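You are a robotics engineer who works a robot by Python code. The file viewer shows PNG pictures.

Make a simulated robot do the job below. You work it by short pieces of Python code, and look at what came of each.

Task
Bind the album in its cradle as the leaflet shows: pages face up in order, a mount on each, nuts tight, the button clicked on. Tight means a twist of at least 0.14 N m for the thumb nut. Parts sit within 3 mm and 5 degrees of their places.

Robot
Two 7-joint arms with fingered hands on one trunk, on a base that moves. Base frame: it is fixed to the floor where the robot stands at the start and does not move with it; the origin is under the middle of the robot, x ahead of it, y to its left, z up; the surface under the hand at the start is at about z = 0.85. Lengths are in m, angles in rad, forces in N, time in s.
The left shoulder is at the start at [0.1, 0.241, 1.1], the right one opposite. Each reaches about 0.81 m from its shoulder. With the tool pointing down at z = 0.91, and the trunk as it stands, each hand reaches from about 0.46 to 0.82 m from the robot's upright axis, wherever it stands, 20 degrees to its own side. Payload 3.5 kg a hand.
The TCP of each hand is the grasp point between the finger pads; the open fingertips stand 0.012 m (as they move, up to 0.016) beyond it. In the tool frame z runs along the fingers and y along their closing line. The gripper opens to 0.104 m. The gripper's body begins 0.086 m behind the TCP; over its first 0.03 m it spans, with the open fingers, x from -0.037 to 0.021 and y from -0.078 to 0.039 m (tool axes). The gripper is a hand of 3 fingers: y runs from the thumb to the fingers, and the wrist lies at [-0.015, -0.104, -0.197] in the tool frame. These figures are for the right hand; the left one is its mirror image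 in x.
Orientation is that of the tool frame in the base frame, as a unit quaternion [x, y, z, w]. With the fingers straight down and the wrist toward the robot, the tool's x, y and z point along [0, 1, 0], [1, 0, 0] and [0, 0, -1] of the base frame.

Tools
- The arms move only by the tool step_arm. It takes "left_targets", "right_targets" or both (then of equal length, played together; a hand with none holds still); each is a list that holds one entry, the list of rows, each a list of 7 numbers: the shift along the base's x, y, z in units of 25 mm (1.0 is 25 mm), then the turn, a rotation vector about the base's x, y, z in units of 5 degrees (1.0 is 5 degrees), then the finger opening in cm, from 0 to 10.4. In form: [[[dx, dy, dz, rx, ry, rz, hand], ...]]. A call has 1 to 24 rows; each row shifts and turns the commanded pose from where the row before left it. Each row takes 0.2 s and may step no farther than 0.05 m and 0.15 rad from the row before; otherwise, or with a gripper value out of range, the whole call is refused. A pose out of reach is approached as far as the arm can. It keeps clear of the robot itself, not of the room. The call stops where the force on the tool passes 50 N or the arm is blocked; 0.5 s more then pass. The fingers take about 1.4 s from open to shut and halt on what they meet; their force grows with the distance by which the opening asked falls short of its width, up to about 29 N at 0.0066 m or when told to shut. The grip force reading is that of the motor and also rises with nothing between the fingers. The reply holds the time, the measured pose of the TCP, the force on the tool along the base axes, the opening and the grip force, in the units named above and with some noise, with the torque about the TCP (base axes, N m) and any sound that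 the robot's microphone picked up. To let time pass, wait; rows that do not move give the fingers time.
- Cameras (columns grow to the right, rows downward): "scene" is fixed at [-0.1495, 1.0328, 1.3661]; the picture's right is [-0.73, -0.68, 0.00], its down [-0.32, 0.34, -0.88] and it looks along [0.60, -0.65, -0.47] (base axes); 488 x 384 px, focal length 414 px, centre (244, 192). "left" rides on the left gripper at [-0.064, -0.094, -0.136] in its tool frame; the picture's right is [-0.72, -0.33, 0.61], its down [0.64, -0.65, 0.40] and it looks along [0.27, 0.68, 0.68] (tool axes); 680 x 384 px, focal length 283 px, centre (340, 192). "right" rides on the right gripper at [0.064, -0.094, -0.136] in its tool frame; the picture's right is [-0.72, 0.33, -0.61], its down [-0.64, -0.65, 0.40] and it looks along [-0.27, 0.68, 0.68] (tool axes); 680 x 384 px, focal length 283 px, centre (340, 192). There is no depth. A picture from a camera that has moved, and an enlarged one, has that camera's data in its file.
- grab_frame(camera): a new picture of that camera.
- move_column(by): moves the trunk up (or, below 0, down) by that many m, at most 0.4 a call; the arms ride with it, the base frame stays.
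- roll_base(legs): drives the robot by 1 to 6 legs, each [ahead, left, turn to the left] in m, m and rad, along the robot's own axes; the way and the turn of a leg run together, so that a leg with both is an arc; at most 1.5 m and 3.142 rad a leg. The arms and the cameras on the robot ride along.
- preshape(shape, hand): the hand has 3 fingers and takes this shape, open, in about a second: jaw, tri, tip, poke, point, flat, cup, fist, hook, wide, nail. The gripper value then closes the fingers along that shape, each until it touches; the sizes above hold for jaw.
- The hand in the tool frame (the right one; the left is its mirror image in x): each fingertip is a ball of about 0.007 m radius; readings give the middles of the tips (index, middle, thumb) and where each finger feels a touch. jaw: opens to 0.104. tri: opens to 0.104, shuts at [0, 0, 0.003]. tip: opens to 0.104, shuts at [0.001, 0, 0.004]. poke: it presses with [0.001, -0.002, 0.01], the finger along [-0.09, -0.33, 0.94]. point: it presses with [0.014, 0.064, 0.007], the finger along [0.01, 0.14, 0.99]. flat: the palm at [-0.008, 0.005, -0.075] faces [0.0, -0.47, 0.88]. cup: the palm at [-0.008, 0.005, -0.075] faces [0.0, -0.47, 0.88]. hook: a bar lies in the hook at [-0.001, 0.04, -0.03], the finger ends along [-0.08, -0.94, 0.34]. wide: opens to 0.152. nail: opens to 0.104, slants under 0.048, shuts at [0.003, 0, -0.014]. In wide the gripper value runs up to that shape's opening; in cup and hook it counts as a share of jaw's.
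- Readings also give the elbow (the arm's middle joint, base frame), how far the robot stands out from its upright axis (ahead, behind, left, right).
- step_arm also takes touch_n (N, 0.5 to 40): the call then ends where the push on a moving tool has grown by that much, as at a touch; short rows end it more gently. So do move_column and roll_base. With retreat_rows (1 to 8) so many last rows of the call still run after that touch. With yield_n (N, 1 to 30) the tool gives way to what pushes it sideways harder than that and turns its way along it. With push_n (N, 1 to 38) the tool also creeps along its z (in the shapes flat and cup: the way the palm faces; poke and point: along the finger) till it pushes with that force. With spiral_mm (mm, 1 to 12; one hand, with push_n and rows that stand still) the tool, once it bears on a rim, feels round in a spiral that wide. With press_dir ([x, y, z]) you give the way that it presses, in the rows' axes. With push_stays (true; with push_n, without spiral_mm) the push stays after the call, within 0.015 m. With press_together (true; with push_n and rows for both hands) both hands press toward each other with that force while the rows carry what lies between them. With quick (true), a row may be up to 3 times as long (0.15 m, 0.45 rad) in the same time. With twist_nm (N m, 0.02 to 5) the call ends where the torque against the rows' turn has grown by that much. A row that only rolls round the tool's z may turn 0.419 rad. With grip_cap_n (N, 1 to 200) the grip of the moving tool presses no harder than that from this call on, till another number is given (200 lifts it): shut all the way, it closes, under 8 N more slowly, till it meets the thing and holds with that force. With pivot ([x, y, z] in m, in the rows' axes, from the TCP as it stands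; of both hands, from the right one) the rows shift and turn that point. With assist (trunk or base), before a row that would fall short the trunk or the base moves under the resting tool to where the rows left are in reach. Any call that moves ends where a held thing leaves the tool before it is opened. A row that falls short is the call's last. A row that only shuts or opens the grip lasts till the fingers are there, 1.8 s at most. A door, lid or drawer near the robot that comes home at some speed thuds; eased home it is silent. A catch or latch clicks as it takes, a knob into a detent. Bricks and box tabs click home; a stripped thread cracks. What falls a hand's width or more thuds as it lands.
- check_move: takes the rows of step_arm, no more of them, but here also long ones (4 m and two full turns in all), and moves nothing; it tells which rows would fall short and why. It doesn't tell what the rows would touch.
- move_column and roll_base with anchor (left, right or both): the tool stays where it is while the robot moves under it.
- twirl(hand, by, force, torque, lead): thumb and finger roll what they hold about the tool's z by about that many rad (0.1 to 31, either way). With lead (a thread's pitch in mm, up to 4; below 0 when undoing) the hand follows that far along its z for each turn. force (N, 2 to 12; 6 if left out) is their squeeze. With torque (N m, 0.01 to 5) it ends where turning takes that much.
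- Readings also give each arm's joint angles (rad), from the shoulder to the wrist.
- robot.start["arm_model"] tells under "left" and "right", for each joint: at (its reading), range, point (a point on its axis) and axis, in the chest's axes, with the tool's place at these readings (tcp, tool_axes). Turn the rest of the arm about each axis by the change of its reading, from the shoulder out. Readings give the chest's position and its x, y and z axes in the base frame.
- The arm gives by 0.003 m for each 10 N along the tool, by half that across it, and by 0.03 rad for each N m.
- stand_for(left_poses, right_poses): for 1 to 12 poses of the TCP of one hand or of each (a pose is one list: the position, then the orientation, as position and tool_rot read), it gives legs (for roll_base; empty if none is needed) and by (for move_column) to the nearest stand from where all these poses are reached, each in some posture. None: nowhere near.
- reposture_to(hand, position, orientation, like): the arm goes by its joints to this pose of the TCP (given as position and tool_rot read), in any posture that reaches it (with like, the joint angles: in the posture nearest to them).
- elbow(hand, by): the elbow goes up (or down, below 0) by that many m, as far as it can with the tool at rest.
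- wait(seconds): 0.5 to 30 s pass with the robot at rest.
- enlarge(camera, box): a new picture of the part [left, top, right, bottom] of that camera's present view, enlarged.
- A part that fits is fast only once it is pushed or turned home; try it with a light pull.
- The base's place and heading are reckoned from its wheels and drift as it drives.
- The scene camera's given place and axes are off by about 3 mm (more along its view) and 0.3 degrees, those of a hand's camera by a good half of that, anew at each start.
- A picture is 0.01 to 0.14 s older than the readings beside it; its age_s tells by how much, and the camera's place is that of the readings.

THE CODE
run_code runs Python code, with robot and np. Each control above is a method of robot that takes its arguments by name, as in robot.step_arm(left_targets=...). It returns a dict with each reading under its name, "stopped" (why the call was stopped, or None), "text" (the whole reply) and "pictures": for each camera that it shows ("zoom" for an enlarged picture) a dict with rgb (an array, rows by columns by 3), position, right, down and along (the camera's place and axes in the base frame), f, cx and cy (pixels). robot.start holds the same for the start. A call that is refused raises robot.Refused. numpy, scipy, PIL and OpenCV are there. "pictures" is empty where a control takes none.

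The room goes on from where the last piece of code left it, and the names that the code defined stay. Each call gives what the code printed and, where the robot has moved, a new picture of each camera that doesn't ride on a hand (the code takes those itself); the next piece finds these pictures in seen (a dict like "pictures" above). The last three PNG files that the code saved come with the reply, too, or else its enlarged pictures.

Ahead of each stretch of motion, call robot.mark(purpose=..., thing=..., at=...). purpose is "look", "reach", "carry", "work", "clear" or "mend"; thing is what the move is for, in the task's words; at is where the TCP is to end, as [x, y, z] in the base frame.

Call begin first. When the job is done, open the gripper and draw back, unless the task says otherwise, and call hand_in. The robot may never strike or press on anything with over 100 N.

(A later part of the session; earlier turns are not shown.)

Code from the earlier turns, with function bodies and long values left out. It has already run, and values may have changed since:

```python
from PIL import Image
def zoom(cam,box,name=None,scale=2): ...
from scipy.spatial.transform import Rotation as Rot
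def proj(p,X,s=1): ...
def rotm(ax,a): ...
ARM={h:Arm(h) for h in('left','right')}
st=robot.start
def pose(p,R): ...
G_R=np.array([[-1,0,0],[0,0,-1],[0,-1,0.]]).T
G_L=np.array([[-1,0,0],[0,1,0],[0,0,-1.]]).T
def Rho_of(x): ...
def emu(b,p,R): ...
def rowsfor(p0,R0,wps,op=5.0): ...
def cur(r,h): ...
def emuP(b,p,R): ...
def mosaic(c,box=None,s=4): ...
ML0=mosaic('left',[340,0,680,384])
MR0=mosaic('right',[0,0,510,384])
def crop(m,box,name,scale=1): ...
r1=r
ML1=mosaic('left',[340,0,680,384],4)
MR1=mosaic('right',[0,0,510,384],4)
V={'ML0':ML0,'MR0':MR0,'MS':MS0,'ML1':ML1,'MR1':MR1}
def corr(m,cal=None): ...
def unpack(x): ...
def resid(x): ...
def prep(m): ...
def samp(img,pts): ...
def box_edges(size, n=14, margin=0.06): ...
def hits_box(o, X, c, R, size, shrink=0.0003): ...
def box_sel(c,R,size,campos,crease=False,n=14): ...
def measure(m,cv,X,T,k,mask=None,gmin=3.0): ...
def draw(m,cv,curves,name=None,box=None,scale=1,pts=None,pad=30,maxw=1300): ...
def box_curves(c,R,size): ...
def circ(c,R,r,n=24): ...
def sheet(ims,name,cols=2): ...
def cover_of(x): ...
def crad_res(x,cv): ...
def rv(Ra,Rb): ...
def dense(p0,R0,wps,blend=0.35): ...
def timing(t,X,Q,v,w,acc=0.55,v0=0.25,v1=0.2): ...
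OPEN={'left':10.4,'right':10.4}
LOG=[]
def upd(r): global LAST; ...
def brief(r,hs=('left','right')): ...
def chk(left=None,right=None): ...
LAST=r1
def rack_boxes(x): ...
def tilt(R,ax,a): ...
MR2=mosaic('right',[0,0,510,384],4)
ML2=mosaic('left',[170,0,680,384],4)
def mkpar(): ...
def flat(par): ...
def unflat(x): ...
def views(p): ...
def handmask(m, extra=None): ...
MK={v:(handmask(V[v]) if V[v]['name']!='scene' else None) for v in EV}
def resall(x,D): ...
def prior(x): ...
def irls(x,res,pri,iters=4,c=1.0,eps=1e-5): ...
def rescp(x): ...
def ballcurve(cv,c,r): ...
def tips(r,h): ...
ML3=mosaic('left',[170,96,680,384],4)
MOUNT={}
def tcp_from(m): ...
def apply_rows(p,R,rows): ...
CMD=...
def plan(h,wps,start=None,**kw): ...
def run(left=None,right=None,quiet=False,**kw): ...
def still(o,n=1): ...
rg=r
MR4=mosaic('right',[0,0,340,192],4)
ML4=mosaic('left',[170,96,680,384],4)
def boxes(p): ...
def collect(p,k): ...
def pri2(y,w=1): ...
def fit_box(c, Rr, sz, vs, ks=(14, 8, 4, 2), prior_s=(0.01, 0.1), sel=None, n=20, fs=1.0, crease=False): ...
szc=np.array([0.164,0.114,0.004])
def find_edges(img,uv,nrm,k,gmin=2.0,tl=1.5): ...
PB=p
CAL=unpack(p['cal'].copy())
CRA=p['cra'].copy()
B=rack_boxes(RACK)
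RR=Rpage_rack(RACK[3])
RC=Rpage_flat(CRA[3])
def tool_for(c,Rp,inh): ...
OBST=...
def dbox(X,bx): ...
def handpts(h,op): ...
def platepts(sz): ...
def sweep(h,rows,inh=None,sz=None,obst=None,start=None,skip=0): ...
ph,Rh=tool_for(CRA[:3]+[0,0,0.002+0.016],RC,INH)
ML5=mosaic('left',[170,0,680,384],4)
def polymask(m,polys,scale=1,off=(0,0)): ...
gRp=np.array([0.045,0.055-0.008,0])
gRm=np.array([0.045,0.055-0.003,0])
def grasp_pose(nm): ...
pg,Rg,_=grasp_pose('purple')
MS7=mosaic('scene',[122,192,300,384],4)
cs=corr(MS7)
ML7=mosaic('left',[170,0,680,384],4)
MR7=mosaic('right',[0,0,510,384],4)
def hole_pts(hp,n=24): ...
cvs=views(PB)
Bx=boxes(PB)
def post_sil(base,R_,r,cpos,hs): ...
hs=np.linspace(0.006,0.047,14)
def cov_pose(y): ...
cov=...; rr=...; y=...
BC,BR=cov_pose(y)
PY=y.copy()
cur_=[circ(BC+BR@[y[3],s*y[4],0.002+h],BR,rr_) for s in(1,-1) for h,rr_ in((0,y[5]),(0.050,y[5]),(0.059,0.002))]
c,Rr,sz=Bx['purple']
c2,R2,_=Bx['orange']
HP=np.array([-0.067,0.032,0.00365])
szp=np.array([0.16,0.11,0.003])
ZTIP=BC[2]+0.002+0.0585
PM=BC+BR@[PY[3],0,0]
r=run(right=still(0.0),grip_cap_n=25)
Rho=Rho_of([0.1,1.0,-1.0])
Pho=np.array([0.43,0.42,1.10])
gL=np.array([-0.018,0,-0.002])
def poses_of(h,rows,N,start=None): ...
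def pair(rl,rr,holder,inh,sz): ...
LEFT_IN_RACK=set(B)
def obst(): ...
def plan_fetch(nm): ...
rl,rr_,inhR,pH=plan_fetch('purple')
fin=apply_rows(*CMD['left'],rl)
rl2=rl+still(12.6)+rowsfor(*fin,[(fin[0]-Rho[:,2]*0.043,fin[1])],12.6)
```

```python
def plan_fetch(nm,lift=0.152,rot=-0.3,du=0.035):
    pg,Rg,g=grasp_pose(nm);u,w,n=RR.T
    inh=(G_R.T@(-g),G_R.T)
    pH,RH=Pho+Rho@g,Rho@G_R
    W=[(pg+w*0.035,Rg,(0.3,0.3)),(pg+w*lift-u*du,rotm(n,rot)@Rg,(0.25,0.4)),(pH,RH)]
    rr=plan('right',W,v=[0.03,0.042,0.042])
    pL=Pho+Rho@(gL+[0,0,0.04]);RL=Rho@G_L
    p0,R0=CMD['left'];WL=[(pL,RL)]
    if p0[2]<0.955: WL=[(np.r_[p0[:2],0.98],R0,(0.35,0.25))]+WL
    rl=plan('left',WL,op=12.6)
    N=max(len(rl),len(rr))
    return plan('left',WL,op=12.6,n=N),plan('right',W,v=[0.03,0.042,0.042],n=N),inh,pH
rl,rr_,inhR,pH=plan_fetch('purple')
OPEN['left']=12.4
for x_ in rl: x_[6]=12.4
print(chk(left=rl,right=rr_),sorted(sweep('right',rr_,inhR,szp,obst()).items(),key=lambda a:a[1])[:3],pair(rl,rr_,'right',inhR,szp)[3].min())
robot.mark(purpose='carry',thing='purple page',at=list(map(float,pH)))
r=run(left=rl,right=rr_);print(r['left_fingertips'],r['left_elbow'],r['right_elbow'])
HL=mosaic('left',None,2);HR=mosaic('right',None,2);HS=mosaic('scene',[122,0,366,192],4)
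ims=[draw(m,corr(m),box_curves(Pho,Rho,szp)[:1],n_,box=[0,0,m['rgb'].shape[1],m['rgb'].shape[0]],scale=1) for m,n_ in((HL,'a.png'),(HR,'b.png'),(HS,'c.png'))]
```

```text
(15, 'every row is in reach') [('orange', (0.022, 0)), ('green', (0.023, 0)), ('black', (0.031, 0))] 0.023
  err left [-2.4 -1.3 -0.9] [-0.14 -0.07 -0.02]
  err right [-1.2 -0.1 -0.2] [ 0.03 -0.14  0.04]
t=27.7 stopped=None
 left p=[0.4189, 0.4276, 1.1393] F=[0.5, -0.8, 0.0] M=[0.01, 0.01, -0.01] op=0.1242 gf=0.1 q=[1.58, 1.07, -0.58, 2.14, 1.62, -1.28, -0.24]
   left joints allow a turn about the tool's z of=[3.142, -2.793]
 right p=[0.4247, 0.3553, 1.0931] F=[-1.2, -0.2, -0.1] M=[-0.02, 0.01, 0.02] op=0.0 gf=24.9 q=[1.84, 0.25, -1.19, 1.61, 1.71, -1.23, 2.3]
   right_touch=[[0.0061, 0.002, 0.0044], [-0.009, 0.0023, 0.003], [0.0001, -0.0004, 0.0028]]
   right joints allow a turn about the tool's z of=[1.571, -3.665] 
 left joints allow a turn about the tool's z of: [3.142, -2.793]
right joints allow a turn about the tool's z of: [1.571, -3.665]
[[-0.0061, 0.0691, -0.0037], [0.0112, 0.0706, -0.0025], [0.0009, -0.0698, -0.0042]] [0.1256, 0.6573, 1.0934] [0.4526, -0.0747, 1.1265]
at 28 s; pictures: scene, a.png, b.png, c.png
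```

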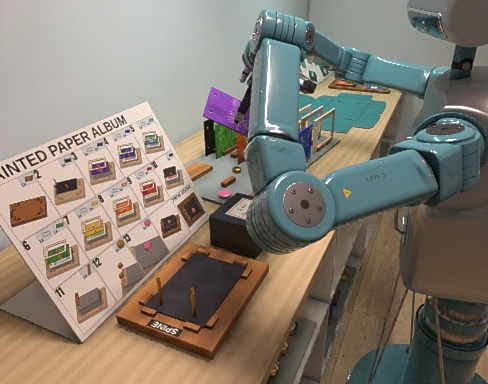

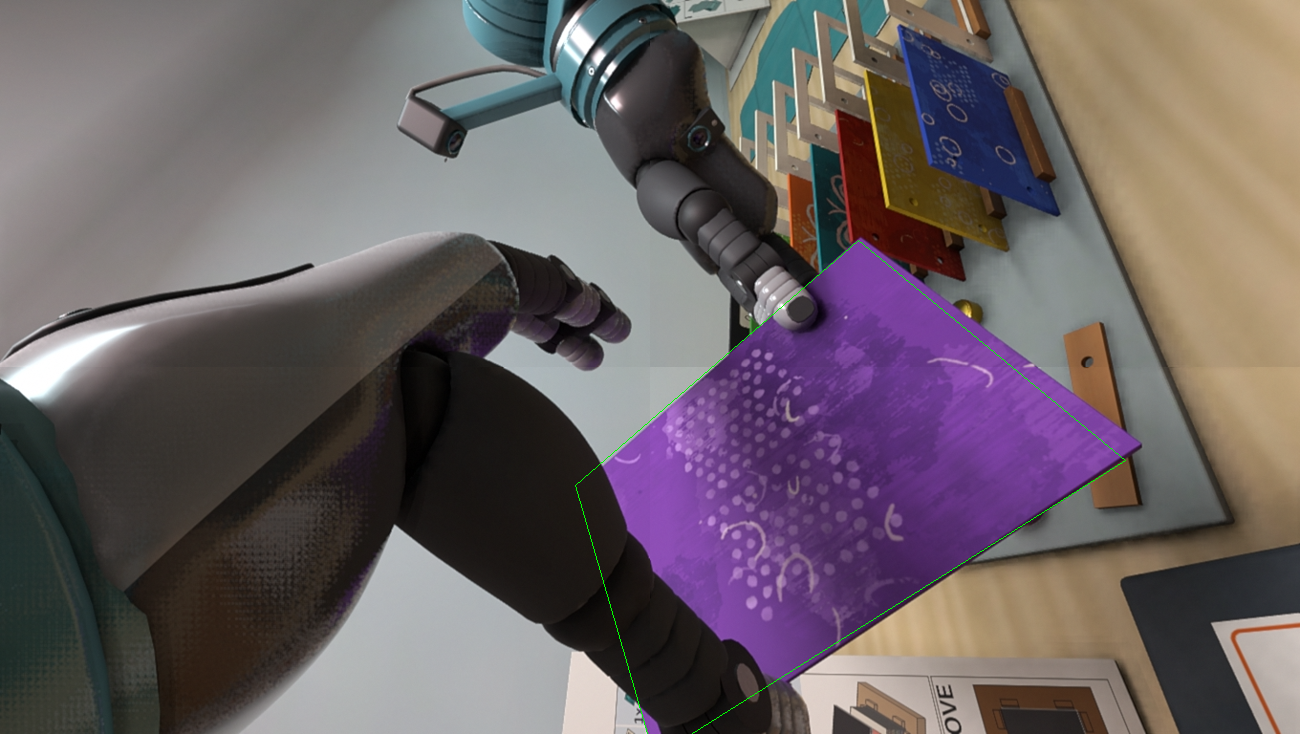

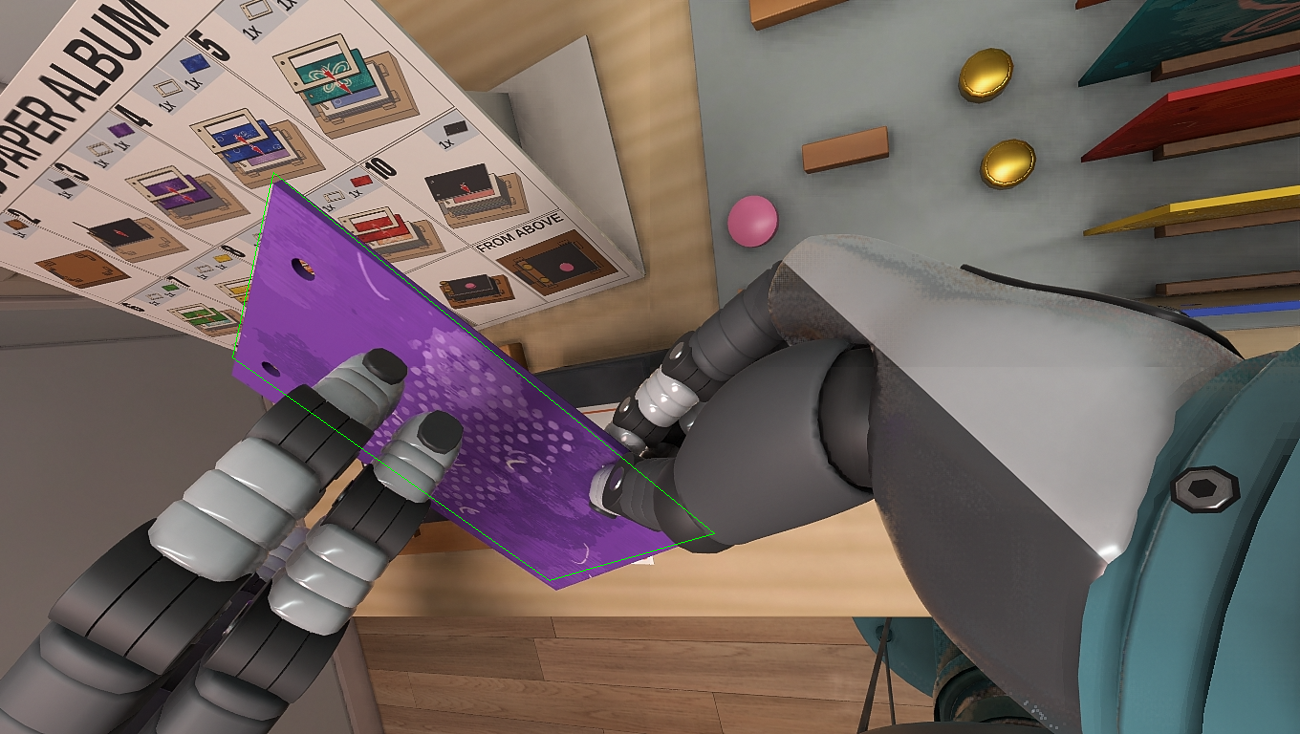

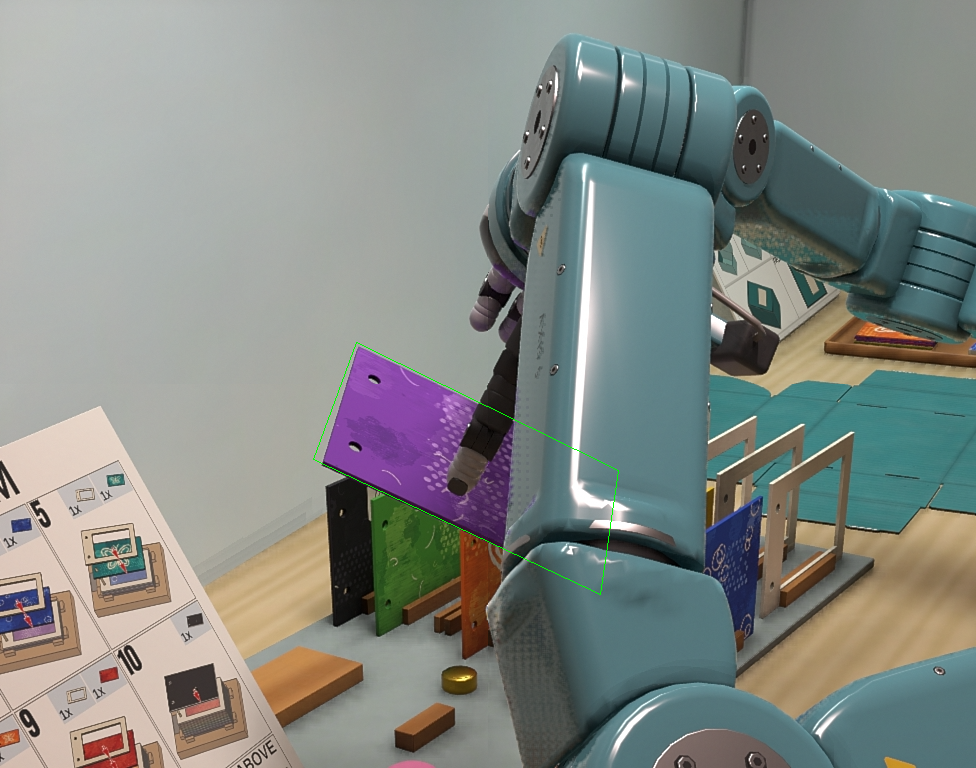

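```python
def Rc_of(m):
    Rc=np.array([m['right'],m['down'],m['along']],float).T;U,_,Vt=np.linalg.svd(Rc);return U@Vt
byt={l['time']:l for l in LOG};print(list(byt))
for h,lst in(('left',[(ML0,st),(ML1,r1),(ML2,byt[10.5]),(ML3,byt[12.5]),(ML4,rg),(ML5,byt[19.6]),(ML7,byt[22.8]),(HL,LAST)]),('right',[(MR0,st),(MR1,r1),(MR2,byt[5.2]),(MR4,rg),(MR7,byt[22.8]),(HR,LAST)])):
    ts=[];rs=[]
    for m,rd in lst:
        p_,R_=cur(rd,h);ts.append(R_.T@(m['position']-p_));rs.append(R_.T@Rc_of(m))
    Rm=Rot.from_matrix(np.array(rs)).mean().as_matrix();print(h,np.array(ts)*1000,np.mean(ts,0),Rm.T,np.round([np.degrees(rv(Rm,a)) for a in rs],2))
    MOUNT[h]=(np.array([-0.064 if h=='left' else 0.064,-0.094,-0.136])*0.5+0.5*np.mean(ts,0),Rm)
```

```text
[4.3, 5.2, 10.5, 12.5, 13.6, 14.8, 19.6, 21.1, 22.8, 24.2, 27.7]
left [[ -61.9931  -95.0069 -136.547 ]
 [ -61.8109  -95.3408 -136.174 ]
 [ -64.8428  -96.1518 -133.9981]
 [ -62.5098  -94.4846 -136.7529]
 [ -62.8369  -94.1469 -136.9049]
 [ -62.0179  -94.6778 -135.4   ]
 [ -63.7333  -95.2217 -135.0538]
 [ -63.0323  -94.184  -135.9897]] [-0.0628 -0.0949 -0.1359] [[-0.7189 -0.3263  0.6138]
 [ 0.6412 -0.6521  0.4044]
 [ 0.2683  0.6843  0.678 ]] [[ 0.09  0.1  -0.07]
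 [-0.05  0.1   0.02]
 [-0.12 -0.07  0.06]
 [ 0.04 -0.07 -0.01]
 [ 0.05 -0.09 -0.12]
 [ 0.13  0.06 -0.1 ]
 [-0.14 -0.08  0.07]
 [ 0.01  0.04  0.16]]
right [[  64.      -94.8    -135.9   ]
 [  64.7636  -93.4165 -136.2   ]
 [  63.5227  -95.7522 -134.9153]
 [  63.4242  -95.7693 -134.9153]
 [  64.4447  -95.0406 -136.7975]
 [  64.3833  -94.4727 -136.6952]] [ 0.0641 -0.0949 -0.1359] [[-0.7187  0.3257 -0.6143]
 [-0.6411 -0.6523  0.4042]
 [-0.2691  0.6844  0.6777]] [[ 0.02 -0.03  0.02]
 [ 0.04  0.07  0.11]
 [ 0.03  0.01 -0.07]
 [ 0.02  0.01 -0.08]
 [-0.   -0.09  0.  ]
 [-0.11  0.03  0.02]]
at 28 s; pictures: none, as the robot has not moved
```

```python
def hand_spheres(r,h):
    p_,R_=cur(r,h);s=1 if h=='right' else -1;T=np.array(r[h+'_fingertips']);S=[]
    def chain(a,b,ra,rb,n=5):
        for t in np.linspace(0,1,n): S.append(np.r_[a+(b-a)*t,ra+(rb-ra)*t])
    for i,t in enumerate(T):
        if i<2:
            base=np.array([t[0]*1.2,0.03,-0.088]);mid=np.array([t[0],max(t[1]+0.006,0.036),t[2]-0.04])
            chain(t,mid,0.0105,0.014);chain(mid,base,0.014,0.017)
        else:
            base=np.array([0.002*s,-0.034,-0.085]);mid=np.array([0,(t[1]-0.034)/2-0.004,t[2]-0.04])
            chain(t,mid,0.012,0.016);chain(mid,base,0.016,0.024)
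    chain(np.array([-0.003*s,0.015,-0.095]),np.array([-0.01*s,-0.05,-0.14]),0.03,0.042)
    chain(np.array([-0.01*s,-0.05,-0.14]),np.array([-0.015*s,-0.104,-0.197]),0.042,0.045,3)
    S=np.array(S);S[:,:3]=p_+S[:,:3]@R_.T
    return S
def arm_spheres(r,h):
    Cp_=np.array(r['chest position']);Cr_=np.array(r['chest axes']).T;pts=Cp_+ARM[h].fk(np.array(r[h+'_joint angles']),True)[2]@Cr_.T
    t=np.linspace(0,1,9)[:,None];p_,R_=cur(r,h)
    return np.vstack([np.c_[pts[3]+(pts[5]-pts[3])*t,np.full(9,0.058)],np.c_[pts[1]+(pts[3]-pts[1])*t,np.full(9,0.06)],np.r_[p_+R_@(MOUNT[h][0]*1.06),0.028]])
def occl(o,X,S):
    d=X-o;L=np.linalg.norm(d,axis=1);d=d/L[:,None];v=S[:,:3]-o;t=np.clip(d@v.T,0,L[:,None])
    return (np.linalg.norm(o+d[:,None]*t[...,None]-S[None,:,:3],axis=2)<S[:,3]).any(1)
def occluders(r,name):
    S=[hand_spheres(r,h) for h in('left','right')]+[arm_spheres(r,h) for h in('left','right') if h!=name]
    return np.vstack(S)
WIN=np.array([-0.05,0.066,0.041])
def plate_samples(kind,c,R_,cpos,n=24):
    sz=SIZES[kind];P,T=box_sel(c,R_,sz,cpos,n=n);P=P*sz;lab=np.zeros(len(P),int);side=np.sign((cpos-c)@R_[:,2])
    hp=HOLES[kind];Ph,Th=hole_pts(hp,20);Ph[:,2]=side*sz[2]/2
    P=np.vstack([P,Ph]);T=np.vstack([T,Th]);lab=np.r_[lab,np.ones(len(Ph),int)]
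    if kind=='mount':
        cl=(cpos-c)@R_
        for ax,val,lo,hi,sg in((0,WIN[0],-WIN[2],WIN[2],1),(0,WIN[1],-WIN[2],WIN[2],-1),(1,-WIN[2],WIN[0],WIN[1],1),(1,WIN[2],WIN[0],WIN[1],-1)):
            m=int((hi-lo)/0.1*n*0.8);Q=np.zeros((m,3));Q[:,ax]=val;Q[:,1-ax]=np.linspace(lo+0.007,hi-0.007,m)
            wall=(cl[ax]-val)*sg>0;Q[:,2]=(-side if wall else side)*sz[2]/2
            P=np.vstack([P,Q]);T=np.vstack([T,np.tile(np.eye(3)[1-ax],(m,1))]);lab=np.r_[lab,np.full(m,2)]
    return P,T,lab
SIZES={'page':szp,'mount':szp,'cover':szc};HOLES={'page':HP,'mount':HP,'cover':HP}
def plate_curves(kind,c,R_,both=False):
    sz=SIZES[kind];hp=HOLES[kind];cv_=box_curves(c,R_,sz)[:2 if both else 1]+[circ(c+R_@[hp[0],s*hp[1],sz[2]/2],R_,hp[2]) for s in(1,-1)]
    if kind=='mount': cv_.append(c+np.array([[WIN[0],-WIN[2],.0015],[WIN[1],-WIN[2],.0015],[WIN[1],WIN[2],.0015],[WIN[0],WIN[2],.0015],[WIN[0],-WIN[2],.0015]])@R_.T)
    return cv_
def pert(cv,d):
    Rc=np.c_[cv['right'],cv['down'],cv['along']];R2=Rot.from_rotvec(d[3:]).as_matrix()@Rc
    return dict(cv,position=cv['position']+d[:3],right=R2[:,0],down=R2[:,1],along=R2[:,2])
def fit_plate(kind,c,R_,ms,r,ks=(5,3,1.6,0.9,0.5),ps=(0.004,0.05),vs=(0.0007,0.0016),useholes=2,extraS=None):
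    cv0=[corr(m) for m in ms];S=[occluders(r,m['name']) for m in ms];y=np.zeros(6+6*len(ms))
    if extraS is not None: S=[np.vstack([s,extraS]) for s in S]
    sig=np.r_[[ps[0]]*3,[ps[1]]*3,np.concatenate([[1e-6]*6 if m['name']=='scene' else [vs[0]]*3+[vs[1]]*3 for m in ms])]
    def un(y): return c+y[:3],Rot.from_rotvec(y[3:6]).as_matrix()@R_,[pert(cv,y[6+6*i:12+6*i]) for i,cv in enumerate(cv0)]
    for it,k in enumerate(ks):
        cc,RR_,cvs=un(y);Dd=[]
        for m,cv,s in zip(ms,cvs,S):
            P,T,lab=plate_samples(kind,cc,RR_,cv['position']);X=cc+P@RR_.T
            pxmm=cv['f']/((cc-cv['position'])@cv['along'])/1000
            uv,nr,ok=measure(m,cv,X,T@RR_.T,max(k*pxmm,2.0));ok&=~occl(cv['position'],X,s)
            if k>useholes: ok&=lab!=1
            Dd.append((P[ok],uv[ok],nr[ok],max(1.0,k*pxmm/4),lab[ok]))
        def res(y):
            cc,RR_,cvs=un(y);return np.concatenate([((proj(cv,cc+d[0]@RR_.T)-d[1])*d[2]).sum(1)/d[3] for cv,d in zip(cvs,Dd)])
        y,rr,cov=irls(y,res,lambda y:y/sig,iters=2,c=1.0,eps=1e-7)
    cc,RR_,cvs=un(y);i=0;st_=[]
    for d in Dd:
        e=np.abs(rr[i:i+len(d[0])]);i+=len(d[0]);st_.append((len(e),round(float(np.median(e)),2) if len(e) else None,round(float(np.mean(e<1)),2) if len(e) else None))
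    return cc,RR_,dict(cvs=cvs,D=Dd,stats=st_,dv=np.round(y[6:].reshape(-1,6)*1000,2),sd=np.sqrt(np.diag(cov))[:6],ms=ms,kind=kind)
def show(c,R_,inf,name='a.png',w=800,cols=2):
    ims=[]
    for m,cv,d in zip(inf['ms'],inf['cvs'],inf['D']):
        im=draw(m,cv,plate_curves(inf['kind'],c,R_),pts=d[1],scale=3,maxw=w)
        if im.height>620: im=im.resize((int(im.width*620/im.height),620),Image.LANCZOS)
        ims.append(im)
    sheet(ims,name,cols)
def tool_of(cv,h):
    # tool pose from the refined camera
    Rc=np.c_[cv['right'],cv['down'],cv['along']]@Rot.from_rotvec(CAL[h][3:]).as_matrix().T;R_=Rc@MOUNT[h][1].T
    return cv['position']-Rc@CAL[h][:3]-R_@MOUNT[h][0],R_
c,R_,inf=fit_plate('page',Pho,Rho,[HL,HR,HS],LAST,ks=(8,5,3,1.6,0.9,0.5))
print('page in planned frame',Rho.T@(c-Pho)*1000,np.degrees(Rho.T@rv(Rho,R_)),inf['stats'],inf['dv'],inf['sd']*1000)
for h,cv in zip(('left','right'),inf['cvs']):
    t,Rt=tool_of(cv,h);print(h,'tool-cmd',(t-CMD[h][0])*1000,np.degrees(rv(CMD[h][1],Rt)))
show(c,R_,inf)
```

```text
page in planned frame [ 2.8281 -1.6004  1.8173] [-2.0471  0.4945  1.6035] [(78, 0.18, 0.99), (124, 0.2, 0.98), (96, 0.15, 1.0)] [[ 0.81 -0.2  -0.86 -0.3   0.66  1.47]
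 [-0.85  0.37 -0.47 -0.14  1.24 -0.58]
 [ 0.   -0.    0.   -0.   -0.   -0.  ]] [0.3909 0.3562 0.1736 1.3663 1.5001 1.3766]
left tool-cmd [-1.2443 -1.4858 -1.511 ] [-0.0364 -0.0551 -0.0552]
right tool-cmd [-1.396  -0.1808 -0.2919] [-0.0446 -0.1211 -0.0739]
at 28 s; pictures: a.png
```

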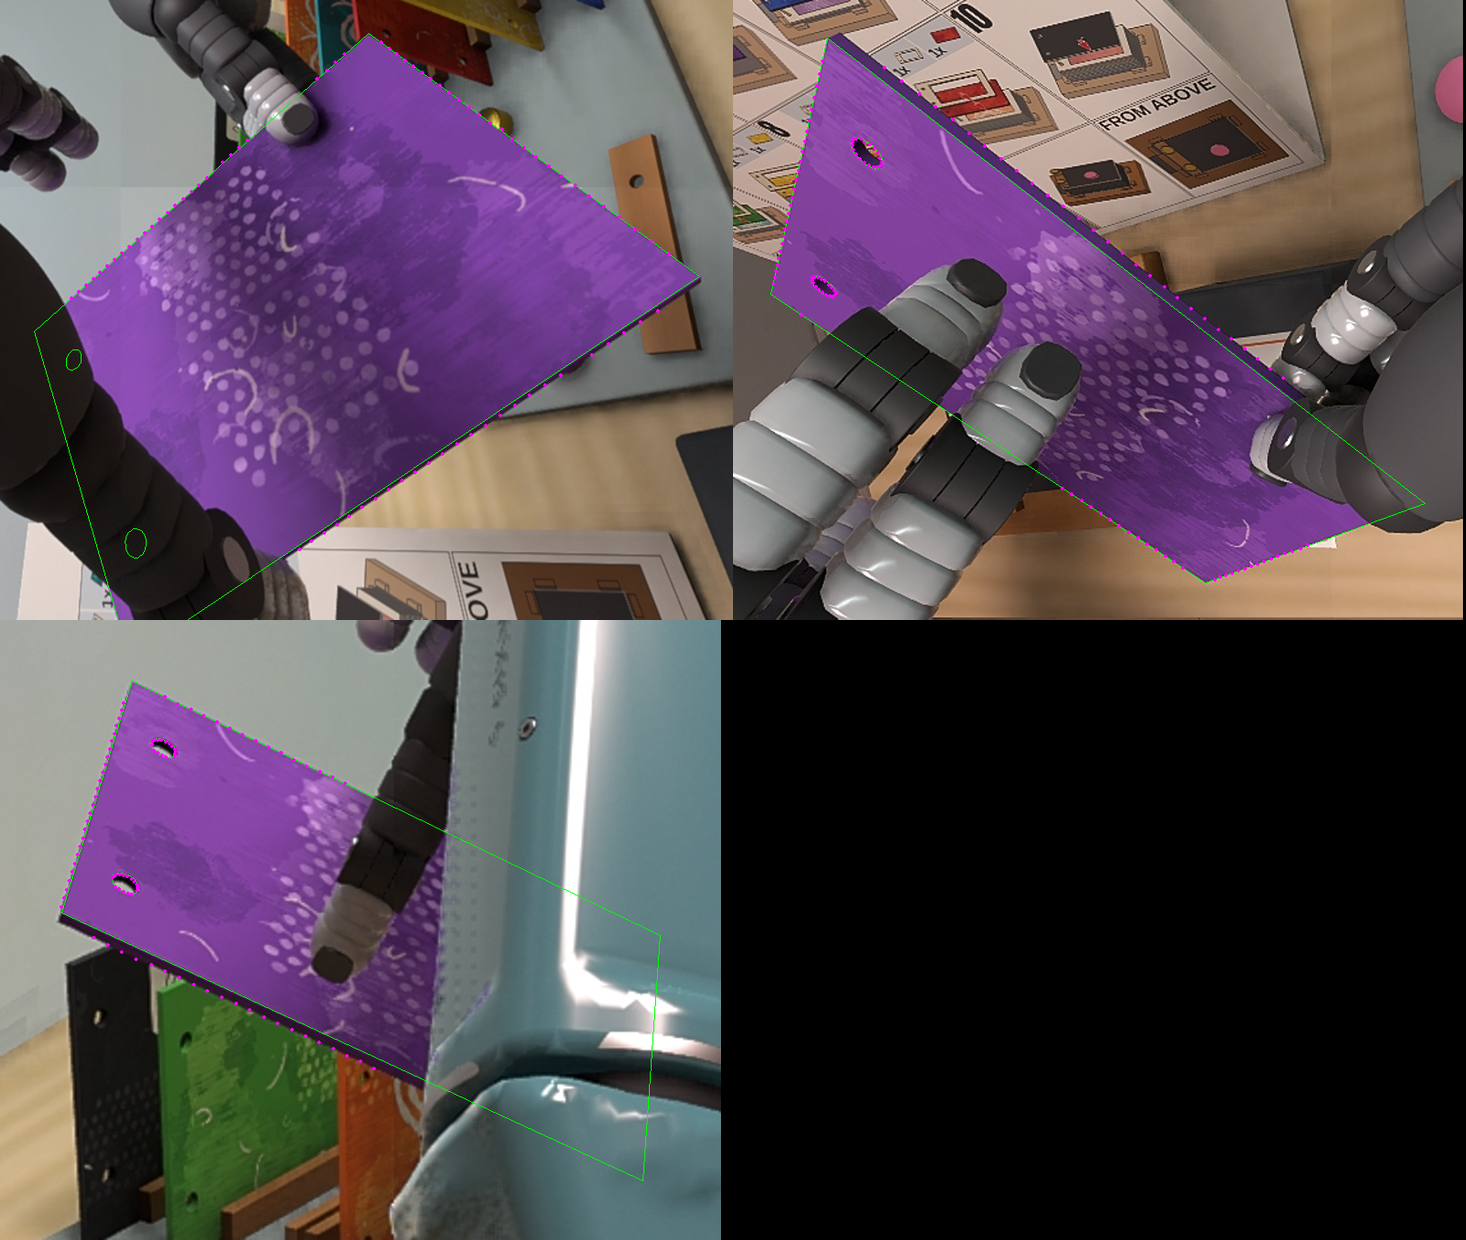

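```python
TILT=np.radians(4.5)
def inh_des(uL=-0.015,z0=0.0003,tl=None):
    tl=TILT if tl is None else tl
    Rp=rotm([0,1,0],-tl)@G_L.T      # page axes in the tool frame; z grows with tool x
    return np.array([0,0.0003,z0])+Rp@[-uL,0,0],Rp
ID=inh_des();print(ID[0],ID[1].T)
def recmd(h,inf,w=0.8):
    i=[m['name'] for m in inf['ms']].index(h);t,Rt=tool_of(inf['cvs'][i],h)
    p0,R0=CMD[h];CMD[h]=(p0+w*(t-p0),Rot.from_rotvec(w*rv(R0,Rt)).as_matrix()@R0);return t,Rt
recmd('left',inf,1.0);recmd('right',inf,0.5)
pL,RL=tool_for(c,R_,ID)
rl=plan('left',[(pL+R_[:,2]*0.018,RL),(pL,RL)],v=0.014)
print(chk(left=rl))
robot.mark(purpose='reach',thing='purple page',at=list(map(float,pL)))
r=run(left=rl)
HL=mosaic('left',[340,0,680,384],2);HR=mosaic('right',[0,0,340,384],2);HS=mosaic('scene',[122,0,366,192],4)
c2,R2,inf2=fit_plate('page',c,R_,[HL,HR,HS],LAST,ks=(3,1.6,0.9,0.5))
def in_tool(c,R_,inf,h='left'):
    i=[m['name'] for m in inf['ms']].index(h);t,Rt=tool_of(inf['cvs'][i],h);return Rt.T@(c-t),Rt.T@R_
ih=in_tool(c2,R2,inf2);print((ih[0]-ID[0])*1000,np.degrees(rv(ID[1],ih[1])),inf2['stats'],(c2-c)*1000)
show(c2,R2,inf2)
```

```text
[-0.015   0.0003 -0.0009] [[-0.9969  0.     -0.0785]
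 [ 0.      1.      0.    ]
 [ 0.0785  0.     -0.9969]]
(3, 'every row is in reach')
  err left [ 1.1  2.1 -2.5] [0.18 0.37 0.12]
t=28.6 stopped=None
 left p=[0.4365, 0.4312, 1.1042] F=[-0.8, 0.9, -0.5] M=[0.0, 0.0, 0.01] op=0.1242 gf=0.0 q=[1.5, 1.09, -0.64, 2.23, 1.43, -1.22, -0.18]
   left joints allow a turn about the tool's z of=[3.316, -0.873] 
 left joints allow a turn about the tool's z of: [3.316, -0.873]
[-1.2326  1.3403 -1.7561] [-0.4645 -0.2281 -0.0614] [(58, 0.13, 0.98), (109, 0.24, 0.97), (93, 0.14, 0.99)] [ 0.1558  0.386  -0.1373]
at 29 s; pictures: scene, a.png
```

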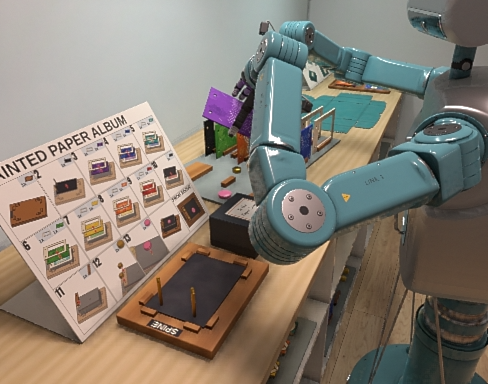

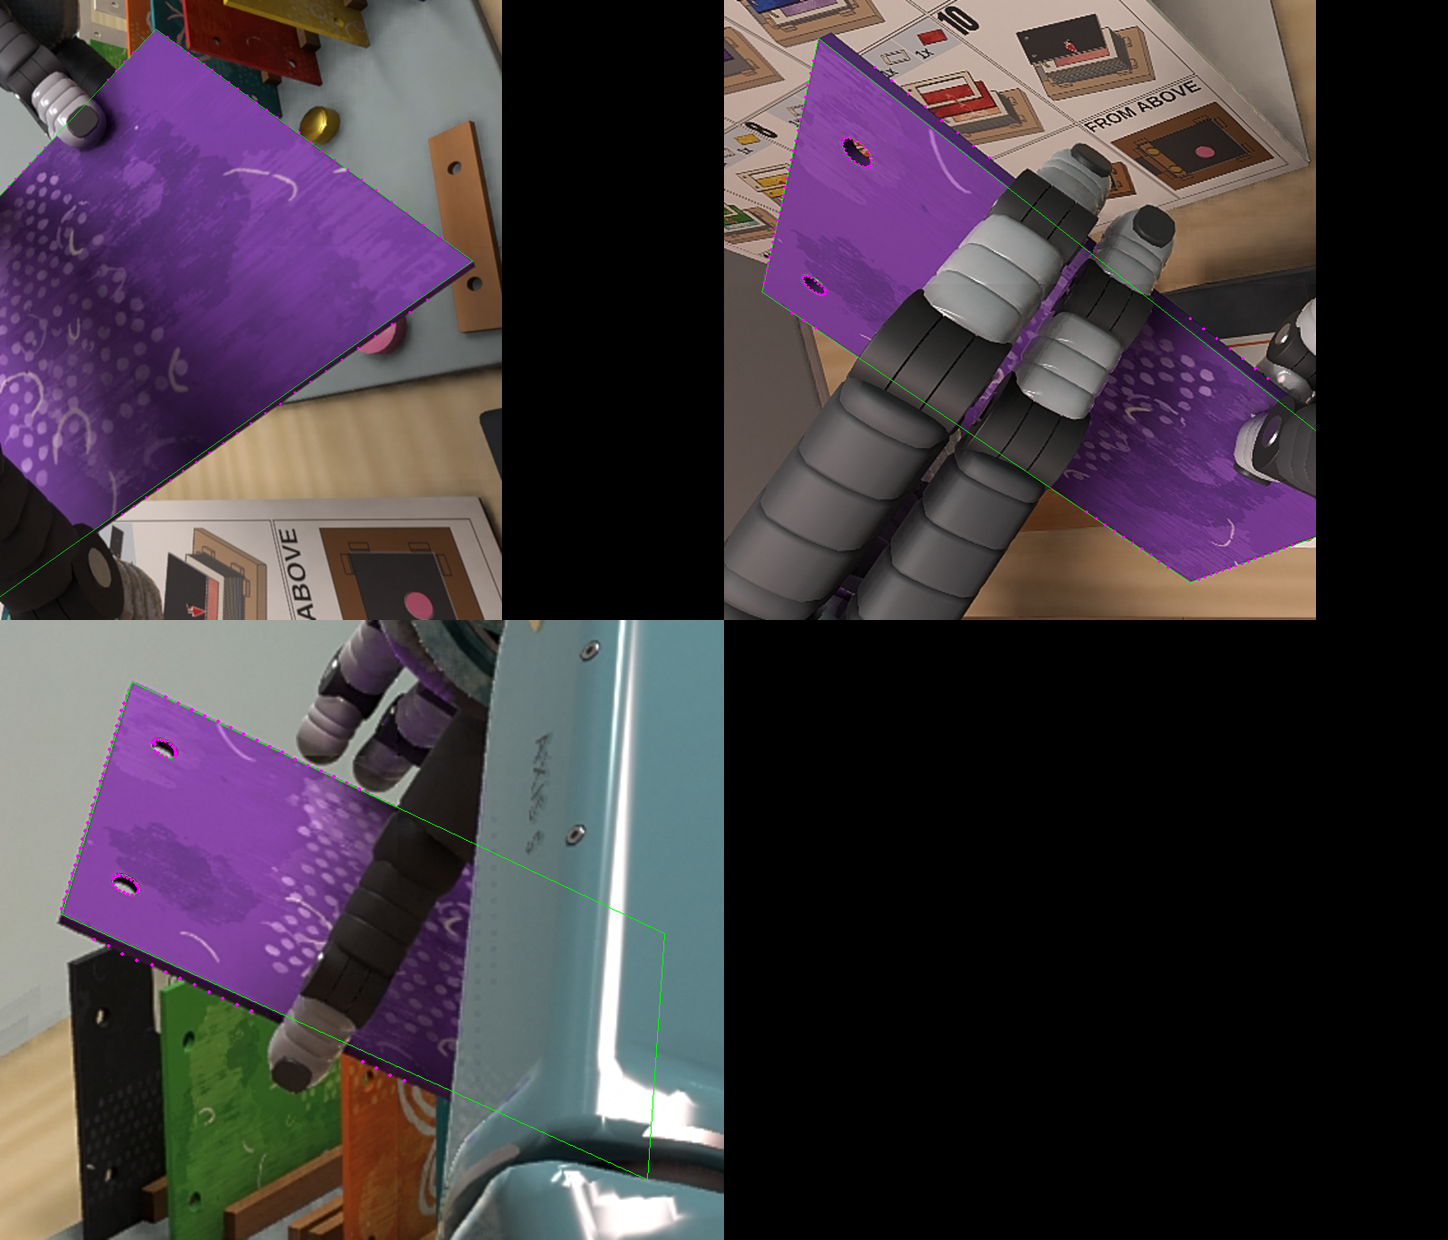

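```python
r=run(left=still(9.8),grip_cap_n=8);print(r['left_fingertips'])
def look_ho(): return [mosaic('left',[340,0,680,384],2),mosaic('right',[0,0,340,384],2),mosaic('scene',[122,0,366,192],4)]
c3,R3,inf3=fit_plate('page',c2,R2,look_ho(),LAST,ks=(3,1.6,0.9,0.5))
ih=in_tool(c3,R3,inf3);print('closed',(ih[0]-ID[0])*1000,np.degrees(rv(ID[1],ih[1])),inf3['stats'],(c3-c2)*1000)
t,Rt=tool_of(inf3['cvs'][0],'left');print('tool-cmd',(t-CMD['left'][0])*1000)
```

```text
err left [ 0.8  2.8 -1. ] [0.01 0.16 0.09]
t=29.7 stopped=None
 left p=[0.4362, 0.4319, 1.1057] F=[-1.0, -0.1, 1.0] M=[-0.01, 0.04, -0.05] op=0.1075 gf=7.6 q=[1.51, 1.09, -0.64, 2.23, 1.43, -1.22, -0.18]
   left_mean force=[-0.08, 0.0, 0.49]
   left_touch=[[-0.0057, 0.0563, -0.0017], [0.0107, 0.055, 0.003], [0.0002, -0.054, 0.0017]]
   left joints allow a turn about the tool's z of=[3.316, -0.873] 
 left joints allow a turn about the tool's z of: [3.316, -0.873]
[[-0.006, 0.0618, 0.0004], [0.0105, 0.0614, 0.0032], [0.0003, -0.0597, 0.0004]]
closed [-2.7423  0.8422  1.0686] [-1.4463 -0.698  -1.3494] [(58, 0.15, 0.95), (66, 0.55, 0.76), (75, 0.37, 0.6)] [ 0.0697 -0.6015 -0.4871]
tool-cmd [0.7533 1.9864 1.4291]
at 30 s; pictures: scene, 335_zoom.png, 336_zoom.png, 337_zoom.png
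```

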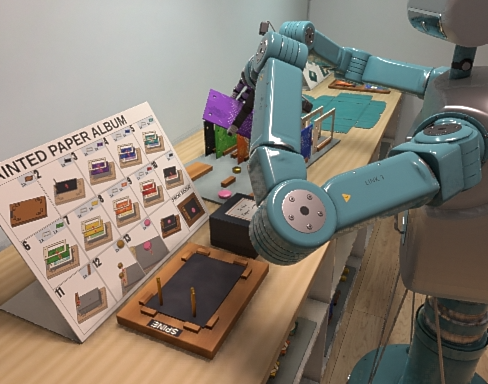

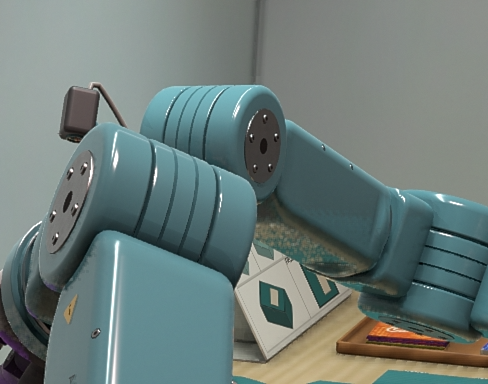

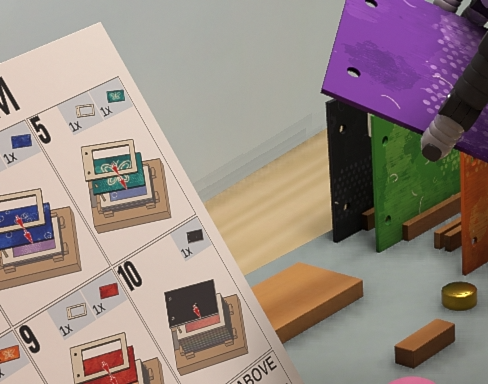

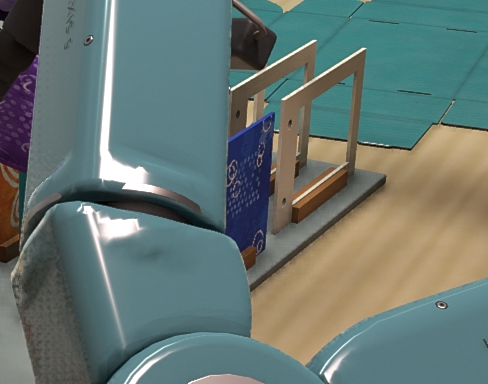

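```python
ms=inf3['ms']
c3,R3,inf3=fit_plate('page',c3,R3,ms,LAST,ks=(7,5,3,1.6,0.9,0.5))
ih=in_tool(c3,R3,inf3);print('closed',(ih[0]-ID[0])*1000,np.degrees(rv(ID[1],ih[1])),inf3['stats'],R2.T@(c3-c2)*1000,np.degrees(R2.T@rv(R2,R3)),inf3['dv'])
def seat(ih,r):
    # plate mid-plane minus fingertip centre, along the tool's z (mm); + is toward the tips
    return np.round([-((ih[0]-np.array(t))@ih[1][:,2])*1000 for t in r['left_fingertips']],1)
print(seat(ih,LAST))
t,Rt=tool_of(inf3['cvs'][0],'left');print('tool-cmd',(t-CMD['left'][0])*1000)
show(c3,R3,inf3)
```

```text
closed [-2.4     0.4807  0.567 ] [-0.868  -1.6299 -1.1202] [(59, 0.12, 1.0), (113, 0.2, 0.93), (88, 0.12, 0.99)] [ 0.915  -0.7463 -1.6133] [ 0.5397 -1.3677  0.997 ] [[ 1.24 -0.25 -0.35  0.02 -0.03  1.21]
 [-0.97  0.59 -0.27  0.05  1.44 -0.57]
 [-0.   -0.    0.   -0.   -0.   -0.  ]]
[-0.5 -1.5  2.2]
tool-cmd [ 0.8131  2.3039 -0.5738]
at 30 s; pictures: a.png
```

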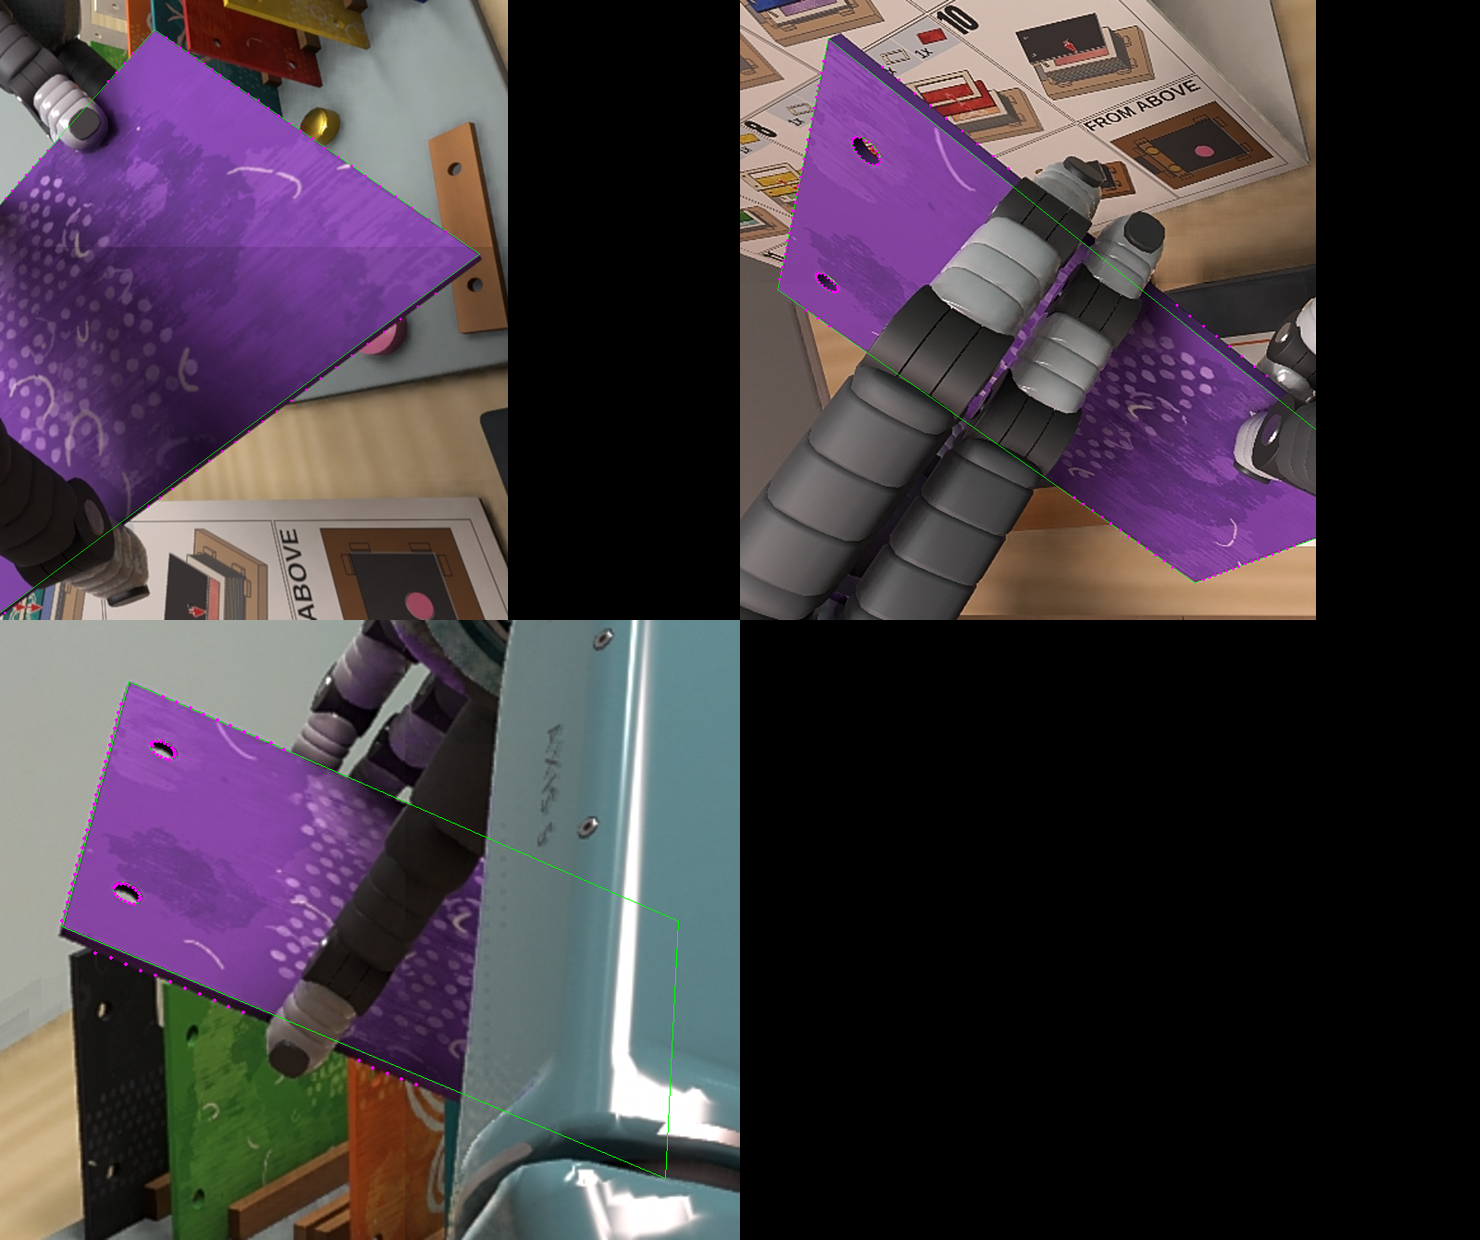

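```python
r=upd(robot.wait(seconds=2));brief(r);print(r['left_fingertips'])
c4,R4,inf4=fit_plate('page',c3,R3,look_ho(),LAST,ks=(7,5,3,1.6,0.9,0.5))
ih=in_tool(c4,R4,inf4);print('later',(ih[0]-ID[0])*1000,np.degrees(rv(ID[1],ih[1])),inf4['stats'],R3.T@(c4-c3)*1000,np.degrees(R3.T@rv(R3,R4)))
print(seat(ih,LAST));t,Rt=tool_of(inf4['cvs'][0],'left');print('tool-cmd',(t-CMD['left'][0])*1000)
z=zoom('scene',[215,105,255,140],'a.png',2)
```

```text
t=31.7 stopped=None
 left p=[0.4361, 0.4318, 1.1058] F=[-0.7, 0.3, 1.1] M=[-0.05, 0.0, -0.03] op=0.1062 gf=8.4 q=[1.51, 1.09, -0.64, 2.23, 1.43, -1.22, -0.18]
   left_mean force=[-0.2, -0.17, 0.61]
   left_touch=[[-0.0052, 0.0552, 0.0], [0.0109, 0.0552, 0.0033], [-0.0001, -0.0545, 0.0015]]
 right p=[0.4249, 0.3552, 1.0931] F=[0.5, 0.4, -1.8] M=[-0.08, 0.0, 0.01] op=0.0 gf=24.8 q=[1.84, 0.25, -1.19, 1.61, 1.71, -1.23, 2.3]
   right_mean force=[0.25, 0.58, -1.12]
   right_touch=[[0.0055, 0.001, 0.004], [-0.0108, 0.0019, 0.0031], [-0.0001, -0.0007, 0.0035]]  
[[-0.0058, 0.0614, 0.0023], [0.0108, 0.0601, 0.0024], [-0.0001, -0.0608, 0.0011]]
later [-2.5051  0.1055  0.9295] [-0.3398 -2.4058 -1.2526] [(59, 0.14, 1.0), (114, 0.19, 0.94), (85, 0.12, 0.99)] [ 0.1034 -0.3184 -0.3204] [-0.4808 -0.808   0.2262]
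[-1.3  0.6  1.5]
tool-cmd [ 0.7981  2.2352 -0.5488]
at 32 s; pictures: scene, a.png
```

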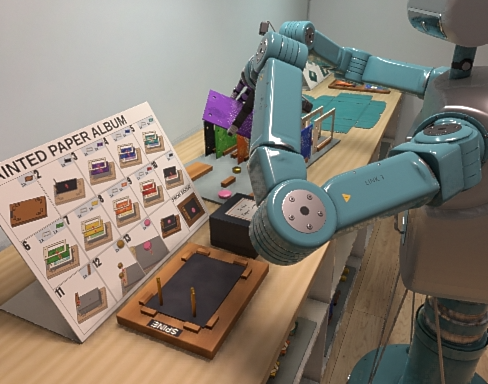

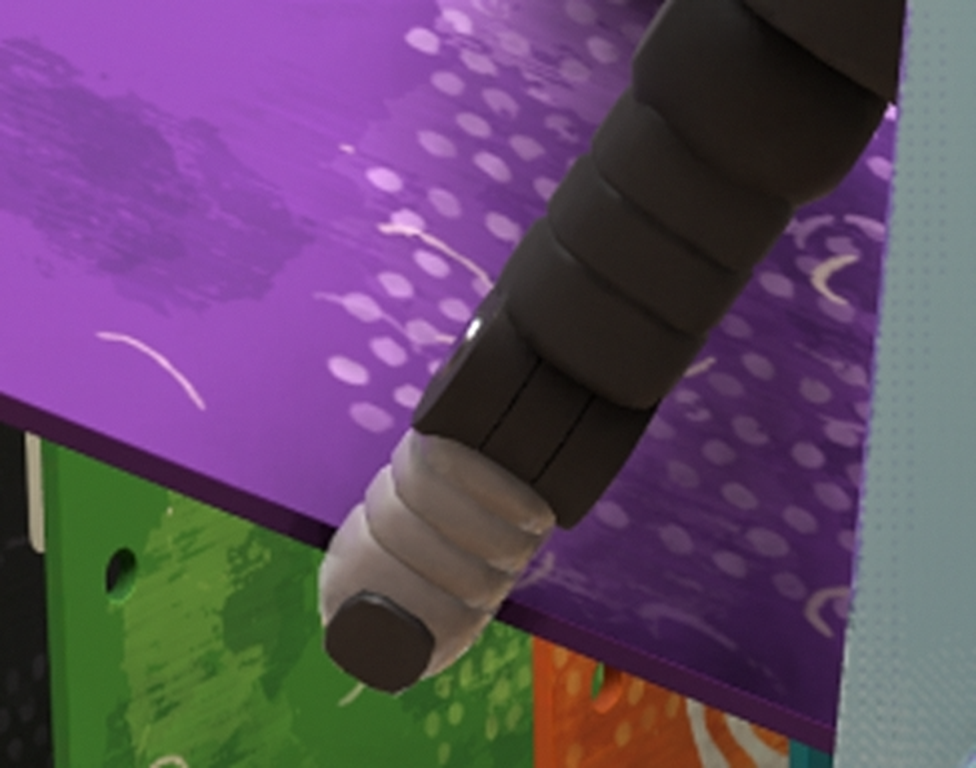

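```python
recmd('left',inf4,0.5);IH=ih
def page_at(zhole,Rp=None):
    # page pose with its holes over the posts; zhole is the height of its mid-plane at the holes
    Rp=BR if Rp is None else Rp
    return np.r_[PM[:2],zhole]-Rp@[HP[0],0,0],Rp
def plan_deliver(IH,nxt,Rp_now,hover=0.010):
    ph,Rh=tool_for(*page_at(ZTIP+0.0015+hover),IH)
    WL=[(ph+[0.012,-0.02,0.065],Rot.from_rotvec(0.12*rv(Rh,CMD['left'][1])).as_matrix()@Rh,(0.4,0.6)),(ph,Rh)]
    rl=plan('left',WL,v=[0.042,0.022],delay=3)
    p0,R0=CMD['right'];OPEN['right']=2.0;W=[(p0+Rp_now[:,1]*0.05,R0,(0.35,0.2))]
    if nxt:
        pg,Rg,g=grasp_pose(nxt);W+=[(pg+[0,0,0.10],rotm(RR[:,2],-0.15)@Rg,(0.35,0.6)),(pg+[0,0,0.035],Rg)]
    rr=still(2.0,1)+plan('right',W,v=[0.03,0.042,0.025])
    return rl,rr,ph
rl,rr_,ph=plan_deliver(IH,'m0',R4)
print(len(rl),len(rr_),chk(left=rl,right=rr_));print(pair(rl,rr_,'left',IH,szp));print(sweep('left',rl,IH,szp),sorted(sweep('right',rr_,obst=obst()).items(),key=lambda a:a[1])[:3])
```

```text
17 18 (18, 'every row is in reach')
('hands', array([0.031, 0.033, 0.043, 0.076, 0.127, 0.197, 0.269, 0.343, 0.416, 0.479, 0.516, 0.551, 0.581, 0.605, 0.627, 0.641, 0.637, 0.631]), 'page', array([0.006, 0.008, 0.029, 0.06 , 0.102, 0.161, 0.226, 0.293, 0.362, 0.433, 0.505, 0.567, 0.609, 0.642, 0.668, 0.681, 0.676, 0.667]))
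{'leaflet': (0.084, 16), 'box': (0.058, 16)} [('m0', (0.024, 17)), ('m1', (0.03, 17)), ('m2', (0.065, 17))]
at 32 s; pictures: scene
```

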